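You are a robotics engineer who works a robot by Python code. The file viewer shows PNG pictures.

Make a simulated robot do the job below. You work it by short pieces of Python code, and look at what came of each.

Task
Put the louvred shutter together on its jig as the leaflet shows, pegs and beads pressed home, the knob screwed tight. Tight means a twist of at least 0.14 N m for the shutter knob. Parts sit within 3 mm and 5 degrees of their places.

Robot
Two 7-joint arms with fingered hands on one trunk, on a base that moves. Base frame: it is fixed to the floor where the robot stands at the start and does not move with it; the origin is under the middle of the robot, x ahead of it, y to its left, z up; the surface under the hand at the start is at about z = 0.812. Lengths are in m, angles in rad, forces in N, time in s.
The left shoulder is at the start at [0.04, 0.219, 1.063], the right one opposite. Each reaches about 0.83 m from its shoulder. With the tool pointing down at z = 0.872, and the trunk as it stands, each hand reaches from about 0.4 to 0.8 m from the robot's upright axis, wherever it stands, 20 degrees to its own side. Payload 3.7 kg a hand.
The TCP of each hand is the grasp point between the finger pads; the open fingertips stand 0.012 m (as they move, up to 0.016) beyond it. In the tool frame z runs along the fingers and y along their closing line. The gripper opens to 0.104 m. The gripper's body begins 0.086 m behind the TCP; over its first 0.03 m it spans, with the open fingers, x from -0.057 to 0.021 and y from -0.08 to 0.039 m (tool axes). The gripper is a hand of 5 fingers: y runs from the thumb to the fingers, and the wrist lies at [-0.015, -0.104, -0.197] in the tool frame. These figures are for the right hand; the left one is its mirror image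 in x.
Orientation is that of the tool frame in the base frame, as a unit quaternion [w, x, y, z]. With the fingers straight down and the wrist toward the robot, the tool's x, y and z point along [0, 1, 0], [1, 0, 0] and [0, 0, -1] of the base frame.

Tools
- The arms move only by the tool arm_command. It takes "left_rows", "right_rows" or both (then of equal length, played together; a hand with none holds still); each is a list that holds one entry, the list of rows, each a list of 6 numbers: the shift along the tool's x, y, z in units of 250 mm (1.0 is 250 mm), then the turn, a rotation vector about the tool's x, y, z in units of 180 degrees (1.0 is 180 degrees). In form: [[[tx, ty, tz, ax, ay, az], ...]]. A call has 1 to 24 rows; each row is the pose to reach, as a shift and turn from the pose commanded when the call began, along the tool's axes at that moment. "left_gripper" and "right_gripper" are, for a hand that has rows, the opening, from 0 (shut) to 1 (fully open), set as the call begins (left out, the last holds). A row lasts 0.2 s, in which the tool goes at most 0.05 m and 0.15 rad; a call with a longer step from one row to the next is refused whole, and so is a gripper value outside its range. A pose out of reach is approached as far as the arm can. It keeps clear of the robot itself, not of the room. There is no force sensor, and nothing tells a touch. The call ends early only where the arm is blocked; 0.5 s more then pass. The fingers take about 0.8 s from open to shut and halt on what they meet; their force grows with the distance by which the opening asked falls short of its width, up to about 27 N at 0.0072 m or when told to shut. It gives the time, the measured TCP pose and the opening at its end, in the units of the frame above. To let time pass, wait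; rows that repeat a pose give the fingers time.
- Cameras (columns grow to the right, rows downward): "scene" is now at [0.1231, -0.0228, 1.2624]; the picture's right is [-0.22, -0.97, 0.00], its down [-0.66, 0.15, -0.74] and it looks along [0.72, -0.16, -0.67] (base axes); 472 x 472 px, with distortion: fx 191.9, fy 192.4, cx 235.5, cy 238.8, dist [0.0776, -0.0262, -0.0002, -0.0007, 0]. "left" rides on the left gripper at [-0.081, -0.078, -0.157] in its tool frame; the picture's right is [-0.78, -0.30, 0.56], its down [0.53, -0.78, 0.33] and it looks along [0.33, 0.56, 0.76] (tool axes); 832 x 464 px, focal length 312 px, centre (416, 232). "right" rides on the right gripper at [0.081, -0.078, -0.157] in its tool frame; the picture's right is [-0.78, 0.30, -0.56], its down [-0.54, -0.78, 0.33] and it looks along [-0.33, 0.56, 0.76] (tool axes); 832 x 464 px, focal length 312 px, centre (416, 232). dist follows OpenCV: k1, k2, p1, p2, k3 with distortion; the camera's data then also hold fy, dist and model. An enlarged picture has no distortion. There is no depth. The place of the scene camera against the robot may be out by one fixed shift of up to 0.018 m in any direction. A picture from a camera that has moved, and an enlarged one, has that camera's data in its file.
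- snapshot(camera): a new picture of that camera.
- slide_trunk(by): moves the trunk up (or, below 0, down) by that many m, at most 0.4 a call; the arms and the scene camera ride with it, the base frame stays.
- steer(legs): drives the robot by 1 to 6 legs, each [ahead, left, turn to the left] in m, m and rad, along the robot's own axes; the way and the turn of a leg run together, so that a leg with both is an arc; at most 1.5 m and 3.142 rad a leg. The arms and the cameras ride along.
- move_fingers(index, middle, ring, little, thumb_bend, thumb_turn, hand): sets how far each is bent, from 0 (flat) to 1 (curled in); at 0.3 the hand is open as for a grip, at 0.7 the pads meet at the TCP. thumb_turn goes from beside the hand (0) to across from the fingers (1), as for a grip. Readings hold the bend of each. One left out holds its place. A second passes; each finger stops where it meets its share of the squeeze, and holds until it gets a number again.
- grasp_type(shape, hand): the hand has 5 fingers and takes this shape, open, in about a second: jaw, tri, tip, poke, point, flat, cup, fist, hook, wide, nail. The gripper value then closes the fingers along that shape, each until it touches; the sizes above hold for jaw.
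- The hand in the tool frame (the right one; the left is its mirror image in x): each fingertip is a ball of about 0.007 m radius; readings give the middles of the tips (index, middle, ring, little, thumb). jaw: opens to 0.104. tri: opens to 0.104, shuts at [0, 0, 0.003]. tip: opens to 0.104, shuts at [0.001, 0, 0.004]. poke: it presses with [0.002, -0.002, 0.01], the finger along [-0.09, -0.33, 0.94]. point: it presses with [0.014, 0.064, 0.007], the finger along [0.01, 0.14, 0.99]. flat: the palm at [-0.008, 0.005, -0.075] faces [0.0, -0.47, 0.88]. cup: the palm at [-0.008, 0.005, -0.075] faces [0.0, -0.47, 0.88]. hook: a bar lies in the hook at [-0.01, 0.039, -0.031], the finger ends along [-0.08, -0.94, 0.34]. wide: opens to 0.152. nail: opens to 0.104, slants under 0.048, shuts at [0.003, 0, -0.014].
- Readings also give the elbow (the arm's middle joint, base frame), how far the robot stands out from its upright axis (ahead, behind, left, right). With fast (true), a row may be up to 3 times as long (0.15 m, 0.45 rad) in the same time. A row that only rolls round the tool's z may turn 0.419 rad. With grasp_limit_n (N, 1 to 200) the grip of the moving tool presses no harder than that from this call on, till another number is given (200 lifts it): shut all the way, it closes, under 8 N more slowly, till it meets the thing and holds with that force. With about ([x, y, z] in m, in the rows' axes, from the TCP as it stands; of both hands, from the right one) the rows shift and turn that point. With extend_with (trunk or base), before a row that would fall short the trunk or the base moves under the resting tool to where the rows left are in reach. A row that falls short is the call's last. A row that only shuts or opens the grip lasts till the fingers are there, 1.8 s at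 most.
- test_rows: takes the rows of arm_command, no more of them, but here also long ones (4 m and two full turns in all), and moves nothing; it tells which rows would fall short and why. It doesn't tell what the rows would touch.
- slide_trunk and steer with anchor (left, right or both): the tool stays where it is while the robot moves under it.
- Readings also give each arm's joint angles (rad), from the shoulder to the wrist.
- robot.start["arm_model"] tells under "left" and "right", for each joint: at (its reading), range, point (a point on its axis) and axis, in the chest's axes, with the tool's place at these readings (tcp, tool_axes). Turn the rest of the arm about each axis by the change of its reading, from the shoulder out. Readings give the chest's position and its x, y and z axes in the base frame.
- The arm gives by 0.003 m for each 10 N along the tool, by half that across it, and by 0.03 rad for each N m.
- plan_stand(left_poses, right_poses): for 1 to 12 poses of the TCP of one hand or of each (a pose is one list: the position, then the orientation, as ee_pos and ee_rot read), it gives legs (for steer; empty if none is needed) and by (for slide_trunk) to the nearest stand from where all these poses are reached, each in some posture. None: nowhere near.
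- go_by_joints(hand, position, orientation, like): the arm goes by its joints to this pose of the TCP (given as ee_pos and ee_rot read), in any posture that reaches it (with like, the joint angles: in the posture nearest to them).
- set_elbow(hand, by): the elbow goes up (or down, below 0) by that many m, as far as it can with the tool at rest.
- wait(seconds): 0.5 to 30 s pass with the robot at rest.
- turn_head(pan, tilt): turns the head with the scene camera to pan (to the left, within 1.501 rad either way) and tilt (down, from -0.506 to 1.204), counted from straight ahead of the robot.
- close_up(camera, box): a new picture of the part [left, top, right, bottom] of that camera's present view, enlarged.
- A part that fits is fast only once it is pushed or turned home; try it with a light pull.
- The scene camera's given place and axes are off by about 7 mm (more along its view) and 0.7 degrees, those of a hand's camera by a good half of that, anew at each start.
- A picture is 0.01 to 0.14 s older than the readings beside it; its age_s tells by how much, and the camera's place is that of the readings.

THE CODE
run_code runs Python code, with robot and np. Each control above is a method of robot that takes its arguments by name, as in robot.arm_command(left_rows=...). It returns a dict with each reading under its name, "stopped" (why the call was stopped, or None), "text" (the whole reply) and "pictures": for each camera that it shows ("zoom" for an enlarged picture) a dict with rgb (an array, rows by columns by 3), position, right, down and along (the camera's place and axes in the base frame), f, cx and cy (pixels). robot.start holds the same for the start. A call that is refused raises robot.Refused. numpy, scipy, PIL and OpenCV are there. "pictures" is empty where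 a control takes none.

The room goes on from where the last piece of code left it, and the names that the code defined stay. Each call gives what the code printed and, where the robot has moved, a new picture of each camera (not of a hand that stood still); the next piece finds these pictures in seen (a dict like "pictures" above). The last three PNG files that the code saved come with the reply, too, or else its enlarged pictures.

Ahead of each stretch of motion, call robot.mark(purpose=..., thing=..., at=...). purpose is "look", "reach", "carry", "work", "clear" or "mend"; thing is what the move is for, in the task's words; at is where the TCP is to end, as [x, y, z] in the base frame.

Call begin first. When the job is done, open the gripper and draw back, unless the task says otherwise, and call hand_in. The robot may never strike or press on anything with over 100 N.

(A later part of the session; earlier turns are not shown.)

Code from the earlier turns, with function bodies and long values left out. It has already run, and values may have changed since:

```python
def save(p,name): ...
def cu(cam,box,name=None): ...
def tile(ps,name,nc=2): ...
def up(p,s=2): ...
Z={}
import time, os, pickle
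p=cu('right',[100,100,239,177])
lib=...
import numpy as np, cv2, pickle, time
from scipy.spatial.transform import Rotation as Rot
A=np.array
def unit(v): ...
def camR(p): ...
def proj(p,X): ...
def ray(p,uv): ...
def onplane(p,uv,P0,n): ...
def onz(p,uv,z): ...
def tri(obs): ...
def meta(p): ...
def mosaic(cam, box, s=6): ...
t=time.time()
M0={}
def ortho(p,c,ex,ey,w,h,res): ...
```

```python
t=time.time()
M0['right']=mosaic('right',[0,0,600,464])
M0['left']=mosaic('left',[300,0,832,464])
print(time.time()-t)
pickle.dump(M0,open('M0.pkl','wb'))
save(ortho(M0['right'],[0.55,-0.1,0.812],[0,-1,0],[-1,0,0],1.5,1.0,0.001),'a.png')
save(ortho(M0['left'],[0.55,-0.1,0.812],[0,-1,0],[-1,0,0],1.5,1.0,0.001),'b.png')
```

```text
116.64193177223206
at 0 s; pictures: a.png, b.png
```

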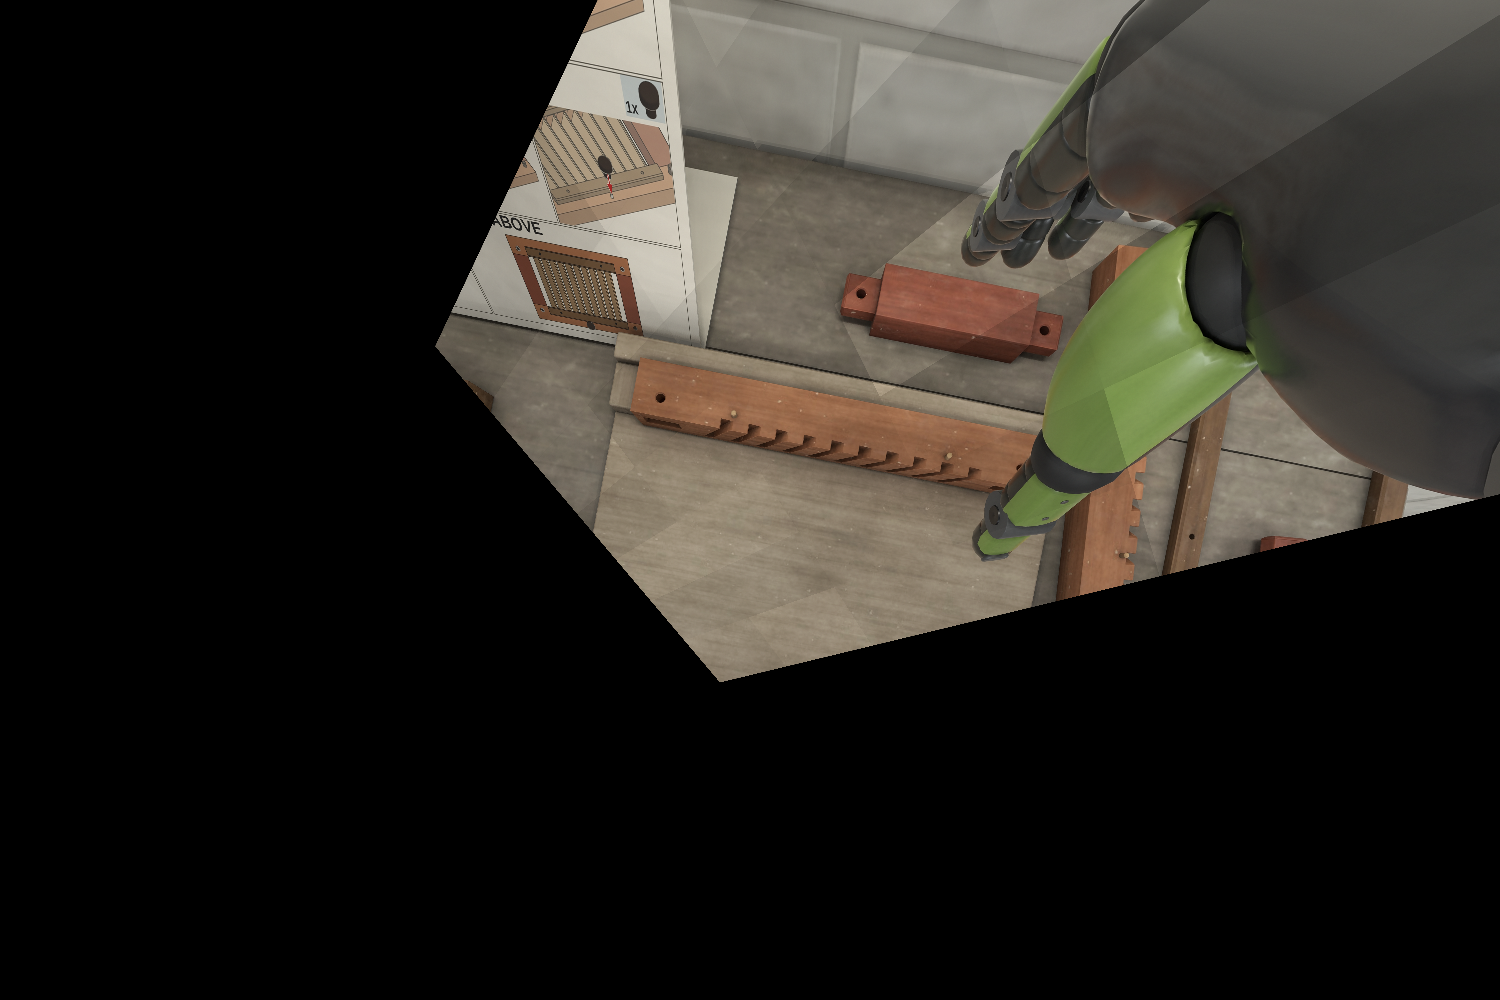

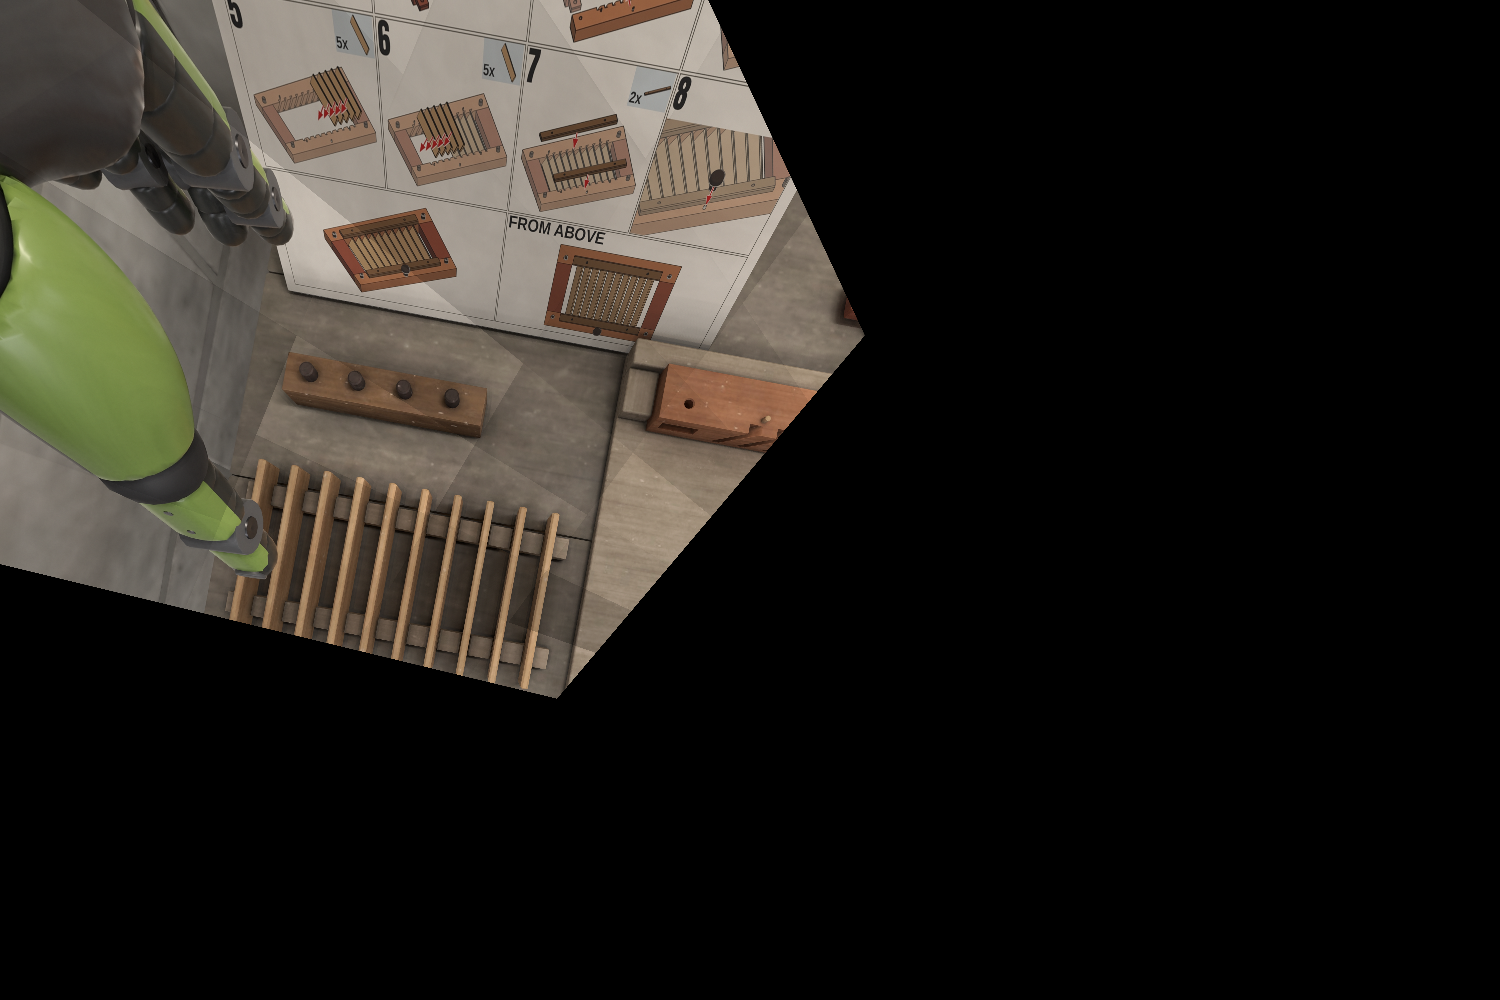

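```python
def gray(im): return cv2.cvtColor(im,cv2.COLOR_RGB2GRAY)
def siftmatch(pa,pb,c,ex,ey,w,h,res,maxd=0.04):
    sift=cv2.SIFT_create(contrastThreshold=0.02)
    out=[]
    ia,ib=ortho(pa,c,ex,ey,w,h,res),ortho(pb,c,ex,ey,w,h,res)
    ka,da=sift.detectAndCompute(gray(ia),None);kb,db=sift.detectAndCompute(gray(ib),None)
    for m,n in cv2.BFMatcher().knnMatch(da,db,k=2):
        if m.distance<0.7*n.distance:
            a,b=A(ka[m.queryIdx].pt),A(kb[m.trainIdx].pt)
            if np.linalg.norm(a-b)*res<maxd:
                f=lambda q:A(c)+(q[0]-ia.shape[1]/2)*res*A(ex)+(q[1]-ia.shape[0]/2)*res*A(ey)
                out.append((proj(pa,f(a)),proj(pb,f(b))))
    return out
th=-0.185; U=A([np.cos(th),np.sin(th),0]);V=A([-np.sin(th),np.cos(th),0]);Zv=A([0,0,1.])
for a,b in (('scene','left'),('scene','right'),('left','right')):
    ms=siftmatch(M0[a],M0[b],[0.76,0.15,0.92],-V,unit(-Zv-0.3*U),0.6,0.4,0.0005,0.08)
    X=[tri([(M0[a],m[0]),(M0[b],m[1])]) for m in ms]
    P=A([x[0] for x in X]);e=A([x[1][0] for x in X])
    ok=(e<0.008)&(P[:,2]>0.84)
    P=P[ok];c=np.median(P,0)
    for _ in range(5):
        n=np.linalg.svd(P-P.mean(0))[2][2]; d=(P-P.mean(0))@n; P=P[abs(d)<max(0.002,2*d.std())]
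    print(a,b,len(ms),len(P),P.mean(0),n,np.median(e))
```

```text
scene left 495 313 [0.8105 0.1534 0.9224] [ 0.8252 -0.2007 -0.528 ] 0.0013187316267803696
scene right 93 59 [0.7711 0.0267 0.8978] [ 0.8497 -0.1628 -0.5015] 0.0031525740131461135
left right 66 38 [0.7578 0.032  0.8993] [ 0.5596 -0.3018 -0.7719] 0.001833882868918107
at 0 s; pictures: none, as the robot has not moved
```

```python
lib2=r'''
import scipy.sparse as sp
def gray(im): return cv2.cvtColor(im,cv2.COLOR_RGB2GRAY)
def exp(r): return Rot.from_rotvec(r).as_matrix()
def log(R): return Rot.from_matrix(R).as_rotvec()
CAL={c:np.zeros(6) for c in ('scene','left','right')}; CAL['shift']=np.zeros(3)
POSES=[]   # one per (camera, resting state): dict(cam,R,t,tcp,d)
def newpose(cam,p,tcp=None,head=0.0):
    for i,q in enumerate(POSES):
        if q['cam']==cam and np.allclose(q['t'],p['position'],atol=1e-6) and np.allclose(q['R'],camR(p),atol=1e-6): return i
    POSES.append(dict(cam=cam,R=camR(p),t=A(p['position'],float),tcp=A(p['position'] if tcp is None else tcp,float),d=np.zeros(6),head=head))
    return len(POSES)-1
def truepose(q,cal=None,d=None,shift=None):
    cal=CAL[q['cam']] if cal is None else cal; d=q['d'] if d is None else d; shift=CAL['shift'] if shift is None else shift
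    R=q['R']@exp(cal[3:]); t=q['t']+q['R']@cal[:3]
    if q['cam']=='scene': t=t+exp([0,0,q['head']])@shift
    D=exp(d[3:]); return D@R, q['tcp']+D@(t-q['tcp'])+d[:3]
def C(p):
    R,t=truepose(POSES[p['pid']]); o=dict(p)
    o.update(position=t,right=R[:,0],down=R[:,1],along=R[:,2],cx=p['cx']-0.5,cy=p['cy']-0.5); return o
def nrm(p,uv): return A([(uv[0]-p['cx'])/p['f'],(uv[1]-p['cy'])/p['f']])
LM=[]  # landmarks: X,n,ref picture,obs {pid:(xy,sigma)}
def axes(n):
    n=unit(n); ex=unit(np.cross(n,[0,0,1])) if abs(n[2])<0.95 else unit(np.cross([1,0,0],n)); return ex,np.cross(ex,n)
def hp(im,s=6):
    g=gray(im).astype(np.float32); b=cv2.GaussianBlur(g,(0,0),s*2)
    return (cv2.GaussianBlur(g,(0,0),1.0)-b)/(b+10)
def match(l,p,search=0.004,half=None,res=0.00025):
    half=l.get('half',0.008) if half is None else half
    ref=C(l['ref']); pc=C(p); ex,ey=axes(l['n'])
    Xr=onplane(ref,l['uv'],l['X'],l['n'])
    cs=Xr+(half+search)*A([ex+ey,ex-ey,-ex+ey,-ex-ey]); uv=proj(pc,cs); H,W=p['rgb'].shape[:2]
    if ((cs-pc['position'])@pc['along']).min()<0.02 or uv.min()<1 or uv[:,0].max()>W-2 or uv[:,1].max()>H-2: return None
    a=hp(ortho(ref,Xr,ex,ey,2*half+1e-9,2*half+1e-9,res)); k=int(round(search/res))
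    b=hp(ortho(pc,Xr,ex,ey,(a.shape[1]+2*k+.01)*res,(a.shape[0]+2*k+.01)*res,res))
    m=cv2.matchTemplate(b,a,cv2.TM_CCOEFF_NORMED); y,x=np.unravel_index(m.argmax(),m.shape)
    if x in(0,m.shape[1]-1) or y in(0,m.shape[0]-1): return None
    dx=(m[y,x-1]-m[y,x+1])/(2*(m[y,x-1]-2*m[y,x]+m[y,x+1])); dy=(m[y-1,x]-m[y+1,x])/(2*(m[y-1,x]-2*m[y,x]+m[y+1,x]))
    X=Xr+(x+dx-k)*res*ex+(y+dy-k)*res*ey
    return nrm(pc,proj(pc,X)),float(m[y,x]),X-Xr
def addlm(p,c,ex,ey,w,h,N,tag,half=0.008,q=0.03,mind=0.012,res=0.0004):
    pc=C(p); im=ortho(pc,c,ex,ey,w,h,res); g=gray(im)
    mask=cv2.erode((g>0).astype(np.uint8),np.ones((61,61),np.uint8),borderValue=1)
    pts=cv2.goodFeaturesToTrack(cv2.GaussianBlur(g,(0,0),1.2),N,q,mind/res,mask=mask,blockSize=7)
    out=[]
    for a in (pts[:,0] if pts is not None else []):
        X=A(c)+(a[0]-im.shape[1]/2)*res*A(ex)+(a[1]-im.shape[0]/2)*res*A(ey); uv=proj(pc,X)
        l=dict(X=X,n=unit(np.cross(ey,ex)),ref=p,uv=uv,obs={p['pid']:(nrm(pc,uv),0.0004)},tag=tag,half=half,live=True)
        LM.append(l); out.append(l)
    return out
SIG=dict(t=0.0004,r=0.0008)
def BA(verbose=True,iters=6,free=None):
    L=[l for l in LM if len(l['obs'])>=2]
    cams=['scene','left','right']; nP=len(POSES); n0=21+6*nP
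    tags=sorted({l['tag'] for l in L if l['tag'].startswith('z')}); nT=len(tags)
    zt=A([np.median([l['X'][2] for l in L if l['tag']==t]) for t in tags])
    x=np.concatenate([CAL[c] for c in cams]+[CAL['shift']]+[q['d'] for q in POSES]+[zt]+[l['X'] for l in L])
    nb=n0+nT
    oi=A([(i,k) for i,l in enumerate(L) for k in l['obs']]); ob=A([o[0] for l in L for o in l['obs'].values()]); sg=A([o[1] for l in L for o in l['obs'].values()])
    prior=np.concatenate([[.007,.007,.010,.012,.012,.012],[.004]*3+[.007]*3,[.004]*3+[.007]*3,[.009]*3]+[[SIG['t']*q.get('k',1)]*3+[SIG['r']*q.get('k',1)]*3 for q in POSES])
    def cam(k,x):
        ci=cams.index(POSES[k]['cam']); return truepose(POSES[k],x[6*ci:6*ci+6],x[21+6*k:27+6*k],x[18:21])
    def pr(R,t,X): c=(X-t)@R; return c[:,:2]/c[:,2:]
    for it in range(iters):
        X=x[nb:].reshape(-1,3); rows=[];cols=[];vals=[];r=np.zeros((len(ob),2)); wt=np.zeros(len(ob))
        for k in range(nP):
            s=np.where(oi[:,1]==k)[0]
            if not len(s): continue
            R,t=cam(k,x); Xs=X[oi[s,0]]; f0=pr(R,t,Xs); r[s]=(f0-ob[s])/sg[s,None]
            e=np.linalg.norm(r[s],axis=1); sc=2.0 if it>1 else 20
            w=1/np.sqrt(1+(e/sc)**2); wt[s]=w; W=(w/sg[s])[:,None]
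            ci=cams.index(POSES[k]['cam']); idx=list(range(6*ci,6*ci+6))+list(range(21+6*k,27+6*k))+([18,19,20] if ci==0 else [])
            rr=np.stack([2*s,2*s+1],1).ravel()
            for j in idx:
                x2=x[:nb].copy(); x2[j]+=1e-6; J=(pr(*cam(k,x2),Xs)-f0)/1e-6*W
                rows.append(rr);cols.append(np.full(len(rr),j));vals.append(J.ravel())
            for j in range(3):
                J=(pr(R,t,Xs+np.eye(3)[j]*1e-6)-f0)/1e-6*W
                rows.append(rr);cols.append(np.repeat(nb+3*oi[s,0]+j,2));vals.append(J.ravel())
        m=2*len(ob); res=[(r*wt[:,None]).ravel(),x[:n0]/prior]
        rows.append(m+np.arange(n0));cols.append(np.arange(n0));vals.append(1/prior); m+=n0
        for i,l in enumerate(L):
            if l['tag'] in tags:
                j=n0+tags.index(l['tag']); e=(X[i,2]-x[j])/0.0003; w=1/np.sqrt(1+(e/(2 if it>1 else 50))**2)
                rows.append([m,m]);cols.append([nb+3*i+2,j]);vals.append([w/0.0003,-w/0.0003]);res.append([e*w]);m+=1
        J=sp.csr_matrix((np.concatenate(vals),(np.concatenate(rows),np.concatenate(cols))),shape=(m,len(x)))
        Hh=(J.T@J+sp.eye(len(x))*1.0).tocsc()
        import scipy.sparse.linalg as sl
        lu=sl.splu(Hh); x=x-lu.solve(J.T@np.concatenate(res))
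    for i,c in enumerate(cams): CAL[c]=x[6*i:6*i+6]
    CAL['shift']=x[18:21]
    for k,q in enumerate(POSES): q['d']=x[21+6*k:27+6*k]
    for i,l in enumerate(L): l['X']=x[nb+3*i:nb+3*i+3]
    e=np.linalg.norm(r,axis=1)
    sd=np.sqrt([lu.solve(np.eye(1,len(x),j)[0])[j] for j in list(range(21))+list(range(n0,nb))])
    if verbose:
        print('obs',len(ob),'median err/sig %.2f'%np.median(e),'bad',(e>4).sum())
        for i,c in enumerate(cams): print(c,CAL[c]*1000,'sd',np.round(sd[6*i:6*i+6]*1000,1))
        print('shift',CAL['shift']*1000,{t:(round(z,4),round(s*1000,1)) for t,z,s in zip(tags,x[n0:nb],sd[21:])})
    return [(L[i],k,ee) for (i,k),ee in zip(oi,e)]
def prune(E,th=5):
    for l,k,e in E:
        if e>th and k!=l['ref']['pid']: l['obs'].pop(k,None)
def observe(p,search=0.004,thr=0.6,sel=None,sig=0.0004):
    n=0;D=[]
    for l in (LM if sel is None else sel):
        if p['pid']==l['ref']['pid'] or not l['live']: continue
        m=match(l,p,search)
        if m and m[1]>thr: l['obs'][p['pid']]=(m[0],sig); n+=1; D.append(m[2])
    return n,(np.median(D,0)*1000 if n else None)
'''
open('lib2.py','w').write(lib2); exec(lib2)
S=robot.start
for c in M0: M0[c]['pid']=newpose(c,M0[c],None if c=='scene' else S[c+'_ee_pos'])
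nl=unit([-0.85,0.16,0.5]); exl=-V; eyl=np.cross(exl,nl); print(eyl)
addlm(M0['scene'],[0.80,0.12,0.925],exl,eyl,0.40,0.2,80,'leaf',half=0.012,mind=0.02)
addlm(M0['scene'],[0.44,-0.17,0.812],-V,-U,0.42,0.24,80,'zjig',half=0.012)
addlm(M0['scene'],[0.61,-0.18,0.842],-V,-U,0.37,0.02,20,'zstile',half=0.007)
addlm(M0['scene'],[0.62,0.08,0.803],-V,-U,0.08,0.1,20,'ztab',half=0.012)
addlm(M0['scene'],[0.77,-0.13,0.803],-V,-U,0.08,0.1,20,'ztab',half=0.012)
addlm(M0['scene'],[0.585,0.26,0.803],-V,-U,0.2,0.01,20,'ztab',half=0.01)
for c in('left','right'): print(observe(M0[c],0.02,0.55))
from collections import Counter
print(Counter((l['tag'],tuple(l['obs'])) for l in LM))
E=BA(iters=10)
```

```text
[-0.4919  0.0921 -0.8658]
(84, array([2.0677, 0.4896, 1.7294]))
(95, array([9.3596, 2.9563, 0.    ]))
Counter({('leaf', (0, 2)): 46, ('zjig', (0,)): 41, ('zjig', (0, 1)): 36, ('ztab', (0, 1)): 16, ('leaf', (0,)): 15, ('ztab', (0, 2, 1)): 15, ('zstile', (0, 1)): 10, ('ztab', (0, 2)): 10, ('ztab', (0,)): 6, ('leaf', (0, 2, 1)): 5, ('leaf', (0, 1)): 5, ('zstile', (0, 2, 1)): 5, ('zjig', (0, 2, 1)): 3, ('zstile', (0,)): 1})
obs 330 median err/sig 0.13 bad 16
scene [ 0.2517  0.6303  0.6345  8.7187 -2.4303  1.4024] sd [5.7 5.7 7.2 1.5 3.4 3.1]
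left [ 1.4211 -0.662   3.8217  2.7706  2.5349  1.0581] sd [3.5 3.  2.9 2.9 2.3 3.5]
right [  1.2339   0.2997  -4.0884  -5.2532   2.1255 -11.1639] sd [3.4 3.1 3.  3.  2.1 3.6]
shift [-0.4063 -0.3348 -1.1161] {'zjig': (np.float64(0.8122), np.float64(7.5)), 'zstile': (np.float64(0.8462), np.float64(6.9)), 'ztab': (np.float64(0.8002), np.float64(7.7))}
at 0 s; pictures: none, as the robot has not moved
```

```python
lib2=lib2.replace("        J=sp.csr_matrix(","        if 'zjig' in tags:\n            j=n0+tags.index('zjig'); rows.append([m]);cols.append([j]);vals.append([1/0.0007]);res.append([(x[j]-0.812)/0.0007]);m+=1\n        J=sp.csr_matrix(")
open('lib2.py','w').write(lib2)
exec(lib2[lib2.index('def BA('):])
prune(E);E=BA()
def W(u,v,z): return u*U+v*V+z*Zv
def Jc(X): X=A(X); return np.stack([X@U,X@V,X[...,2]],-1)
def grid(im,x0,dx,y0,dy,step=0.01):
    # ticks with labels (mm) round a rectified picture: coordinate = x0+dx*col, y0+dy*row
    im=im.copy();H,Wd=im.shape[:2]
    for ax,(a0,da,n) in enumerate(((x0,dx,Wd),(y0,dy,H))):
        lo,hi=sorted((a0,a0+da*n))
        for g in np.arange(np.ceil(lo/step),hi/step):
            q=int(round((g*step-a0)/da))
            if ax==0: cv2.line(im,(q,0),(q,8),(255,255,0),1);cv2.putText(im,'%d'%round(g*step*1000),(q-14,22),0,0.4,(255,255,0),1)
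            else: cv2.line(im,(0,q),(8,q),(255,255,0),1);cv2.putText(im,'%d'%round(g*step*1000),(10,q+4),0,0.4,(255,255,0),1)
    for gx in np.arange(np.ceil(min(x0,x0+dx*Wd)/step),max(x0,x0+dx*Wd)/step):
        for gy in np.arange(np.ceil(min(y0,y0+dy*H)/step),max(y0,y0+dy*H)/step):
            a,b=int(round((gx*step-x0)/dx)),int(round((gy*step-y0)/dy))
            if 0<=a<Wd and 0<=b<H: im[max(b-1,0):b+1,max(a-1,0):a+1]=(0,255,255)
    return im
def top(p,u0,u1,v0,v1,z,res=0.00025,step=0.01):
    im=ortho(C(p),W((u0+u1)/2,(v0+v1)/2,z),-V,-U,v1-v0+1e-9,u1-u0+1e-9,res)
    return grid(im,v1,-res,u1,-res,step)
def front(p,u,v0,v1,z0,z1,res=0.00025,step=0.01):
    im=ortho(C(p),W(u,(v0+v1)/2,(z0+z1)/2),-V,-Zv,v1-v0+1e-9,z1-z0+1e-9,res)
    return grid(im,v1,-res,z1,-res,step)
print(Jc([0.615,0.005,0]),Jc([0.545,-0.38,0]))
tile([top(M0[c],0.58,0.68,-0.31,0.16,0.846,0.0003) for c in('scene','right','left')],'a.png',1)
```

```text
obs 316 median err/sig 0.12 bad 7
scene [ 0.2626  0.6575  0.5958  8.705  -2.4138  1.3924] sd [5.7 5.6 7.  1.5 3.4 3.1]
left [ 1.3957 -0.636   3.8502  2.7613  2.5201  1.0597] sd [3.2 2.7 2.5 2.9 2.3 3.5]
right [  1.2571   0.3229  -4.0539  -5.2726   2.1459 -11.1763] sd [3.1 2.7 2.4 3.  2.1 3.6]
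shift [-0.4623 -0.3406 -1.1282] {'zjig': (np.float64(0.812), np.float64(0.7)), 'zstile': (np.float64(0.8461), np.float64(0.7)), 'ztab': (np.float64(0.8001), np.float64(0.8))}
[0.6036 0.118  0.    ] [ 0.6056 -0.2733  0.    ]
at 0 s; pictures: a.png
```

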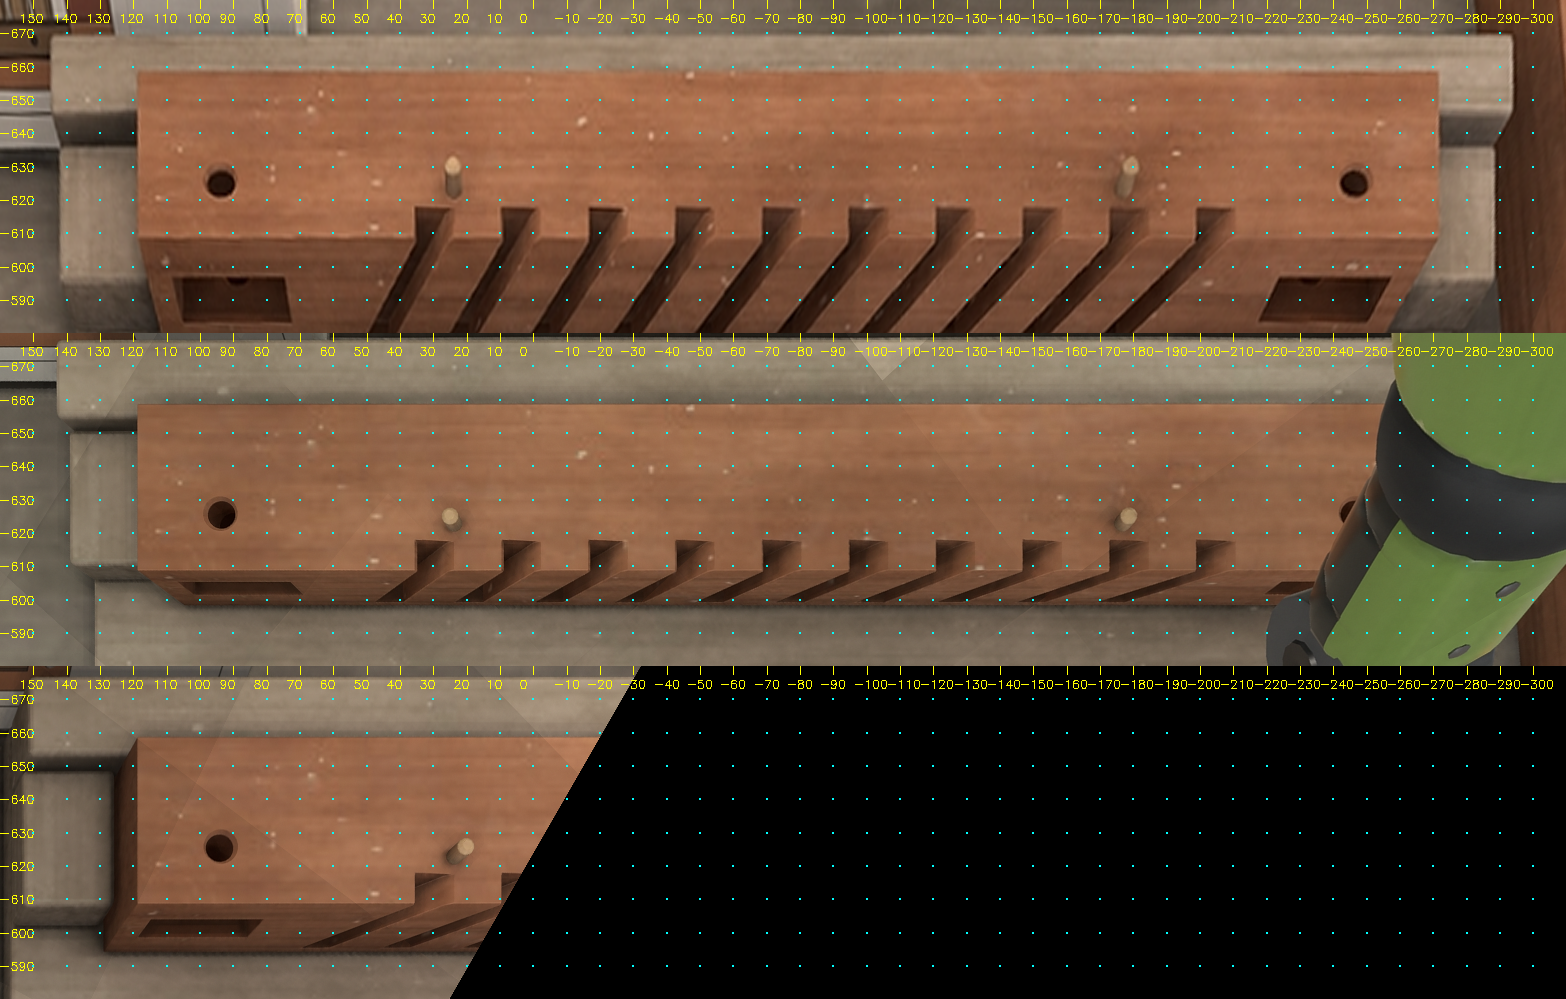

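```python
tile([front(M0[c],0.6089,-0.28,0.13,0.80,0.86,0.00025) for c in('scene','right','left')],'a.png',1)
tile([top(M0[c],0.72,0.83,-0.30,-0.04,0.834,0.00025) for c in('scene','right')],'b.png',1)
save(top(M0['scene'],0.32,0.88,-0.68,-0.28,0.834,0.0004,0.02),'c.png')
```

```text
at 0 s; pictures: a.png, b.png, c.png
```

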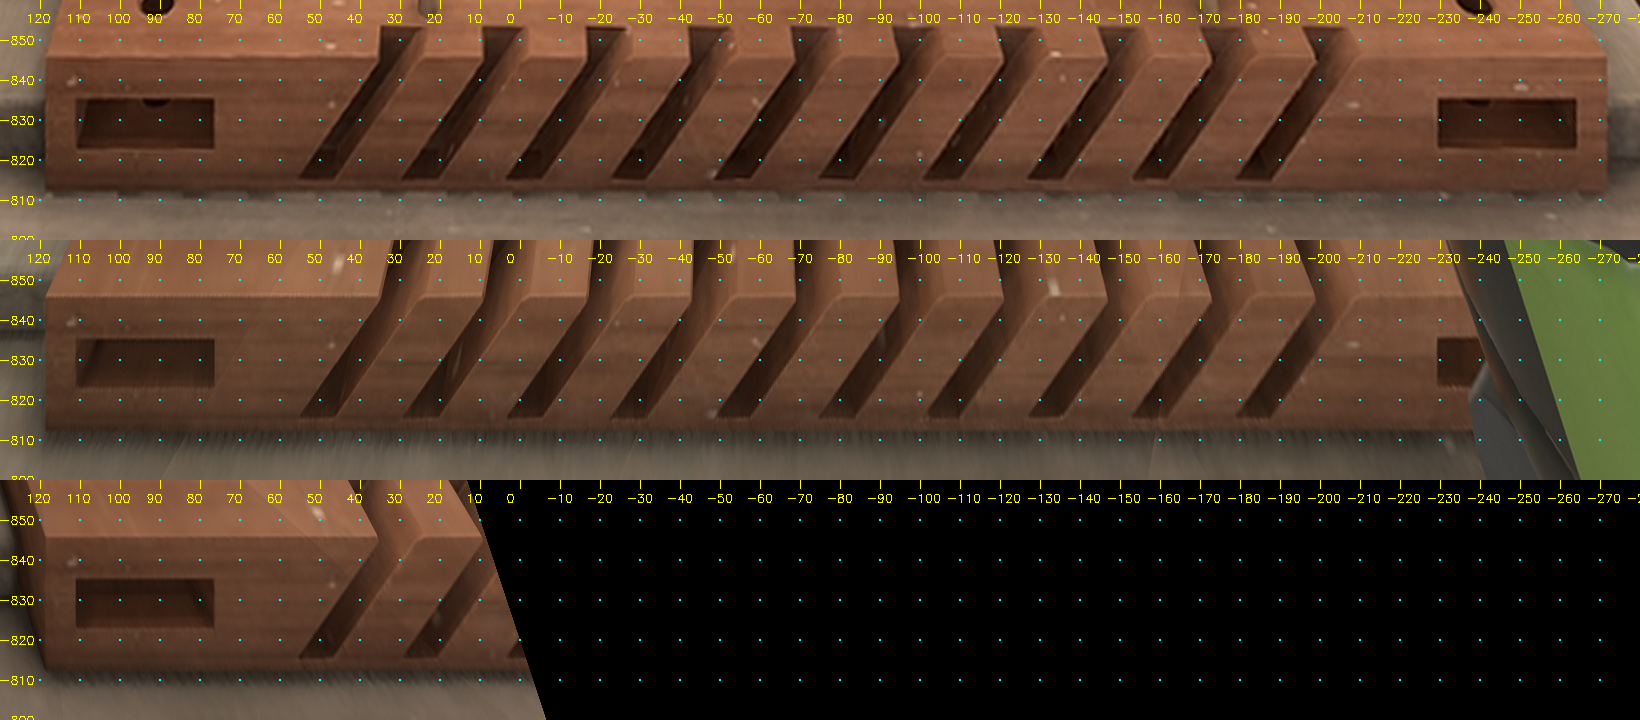

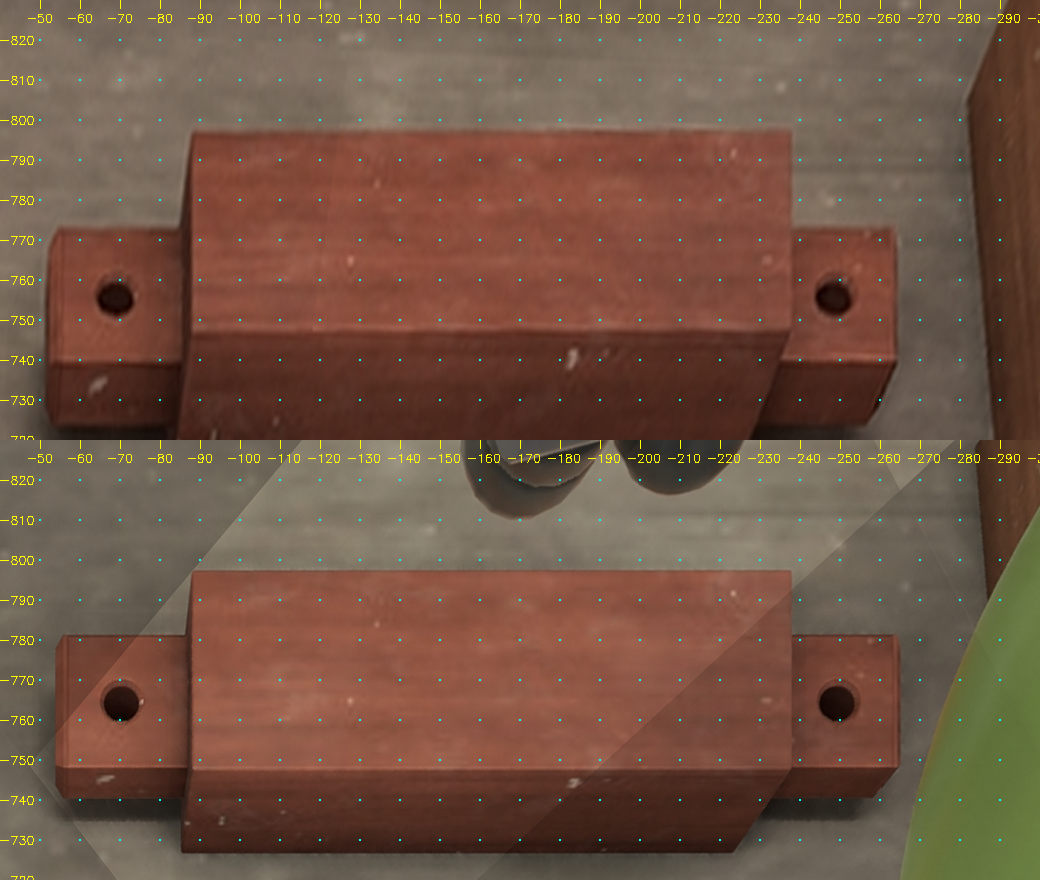

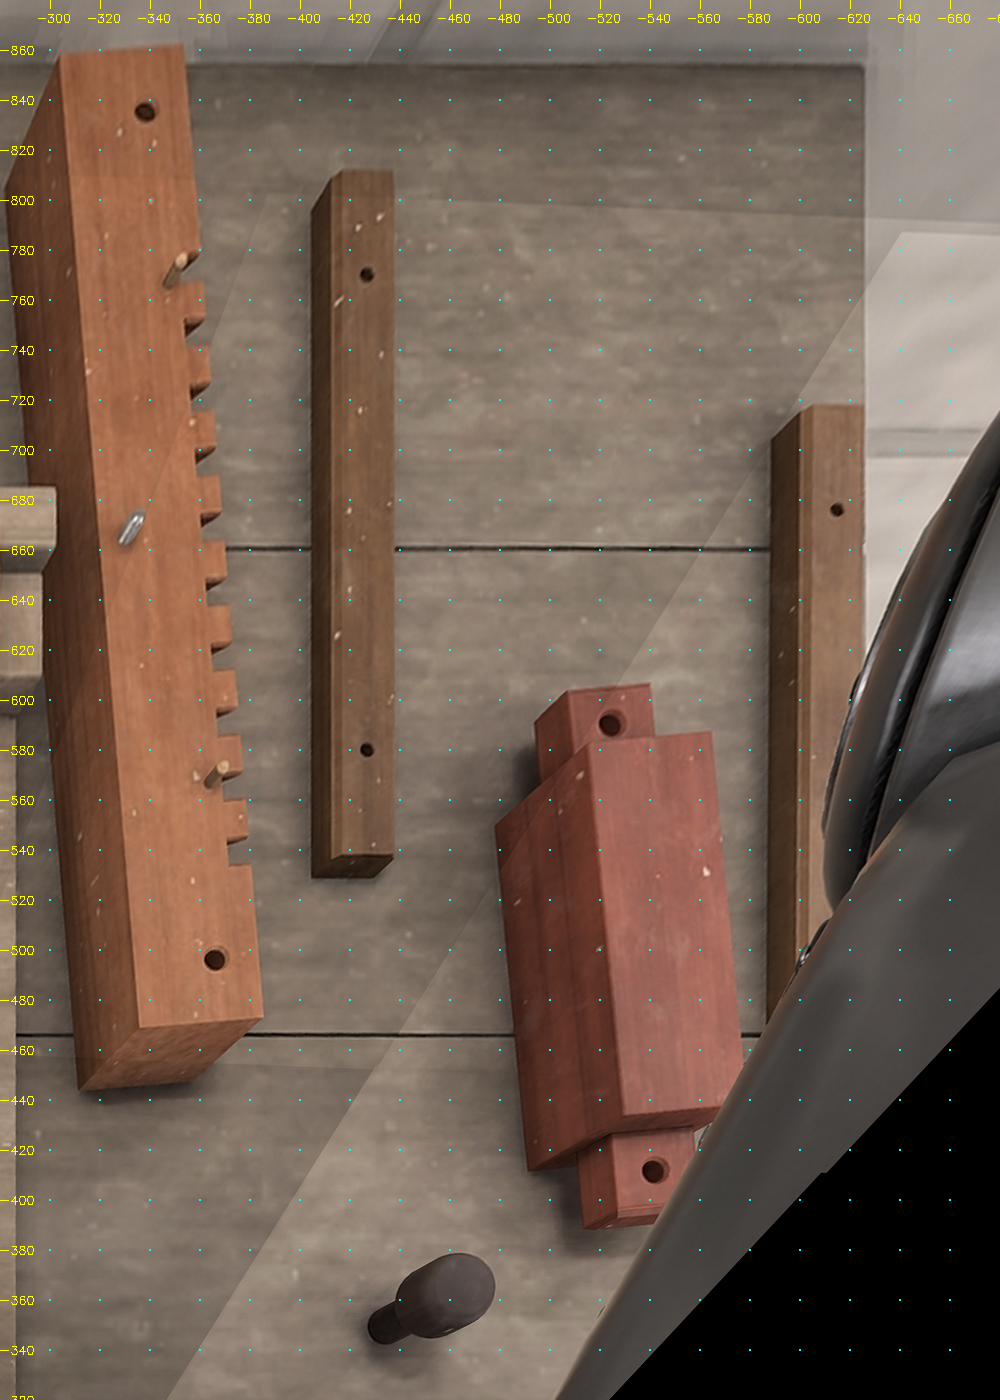

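```python
tile([top(M0[c],0.33,0.58,0.16,0.54,0.84,0.0003,0.01) for c in('scene','left')],'a.png',1)
tile([top(M0[c],0.57,0.68,0.25,0.50,0.848,0.0002,0.01) for c in('scene','left')],'b.png',1)
ps=[cu('scene',b) for b in ([176,143,212,179],[176,176,212,212],[405,283,445,323],[120,290,165,335])]
tile([up(p,1.5) for p in ps],'c.png')
```

```text
at 0 s; pictures: a.png, b.png, c.png
```

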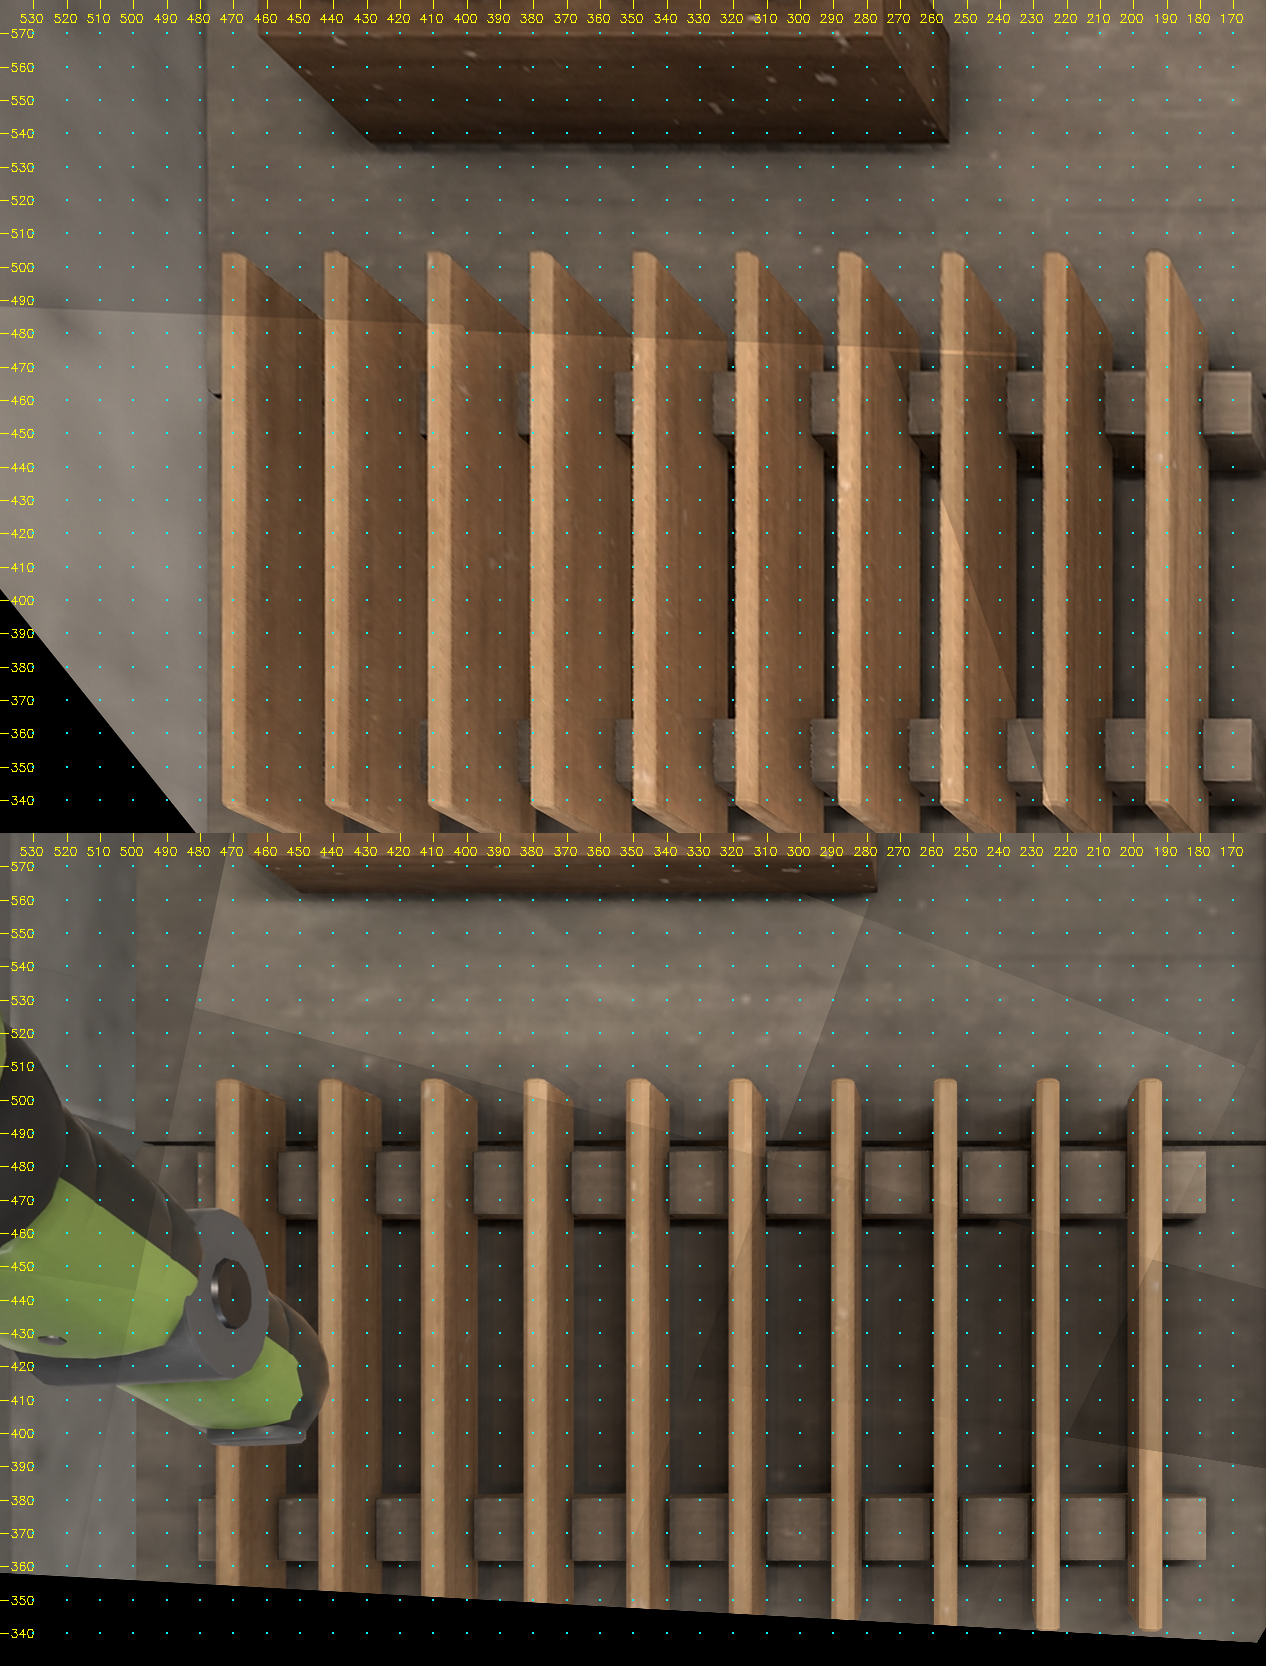

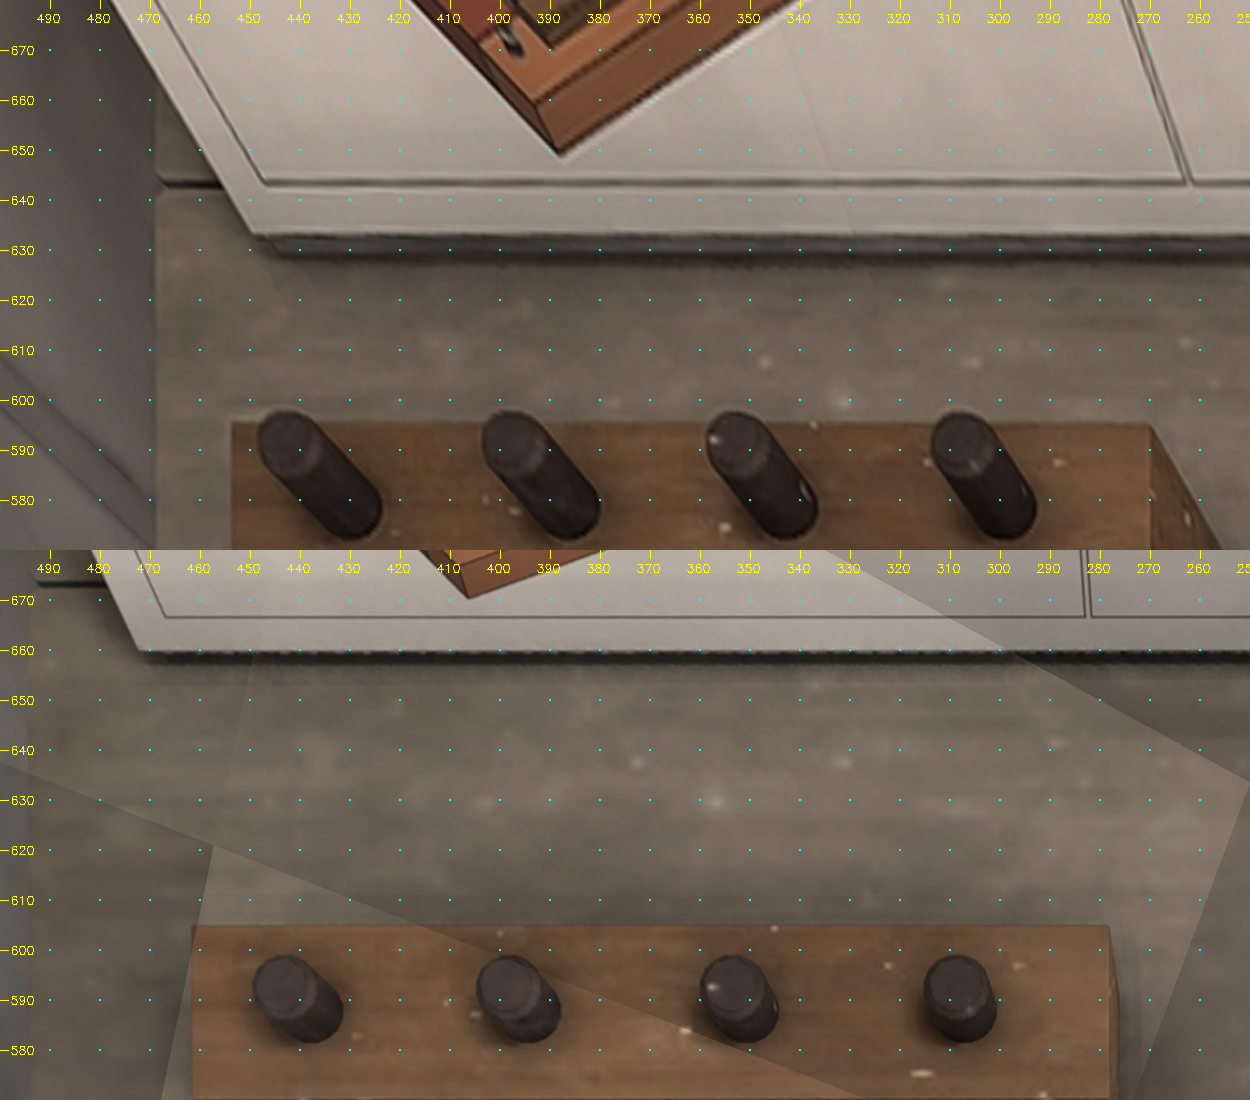

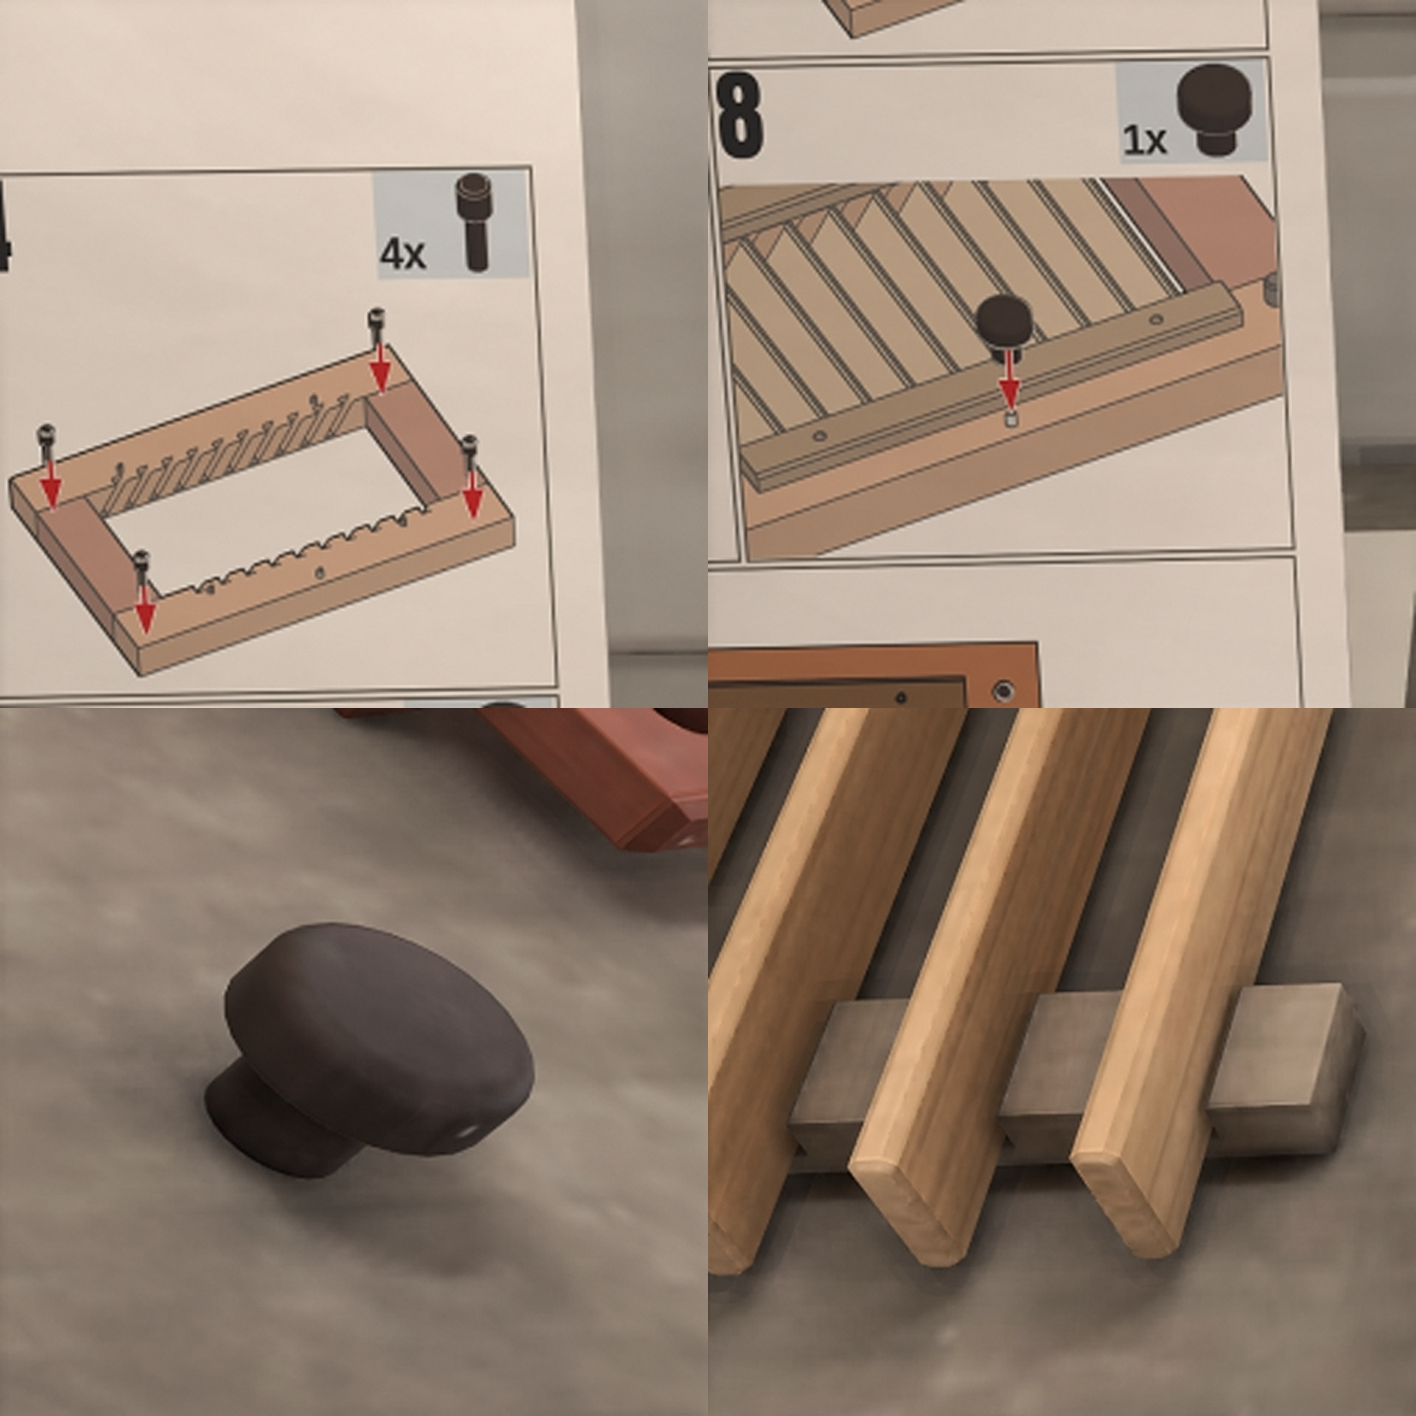

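```python
ps=S['pictures']['scene']
save(up(ps,3),'a.png')
print(Jc(onz(ps,A([[113,364],[72,471],[85,440.]]),0)))
pl=S['pictures']['left']
print(Jc(onz(ps,A([[0,366],[466,349],[376,196],[213,199.]]),0.8)))
save(up(pl,2),'b.png')
```

```text
[[0.5073 0.6645 0.    ]
 [0.1237 0.6706 0.    ]
 [0.2173 0.6616 0.    ]]
[[ 0.2729  0.4663  0.8   ]
 [ 0.2666 -0.4964  0.8   ]
 [ 0.895  -0.6683  0.8   ]
 [ 0.9075  0.0728  0.8   ]]
at 0 s; pictures: a.png, b.png
```

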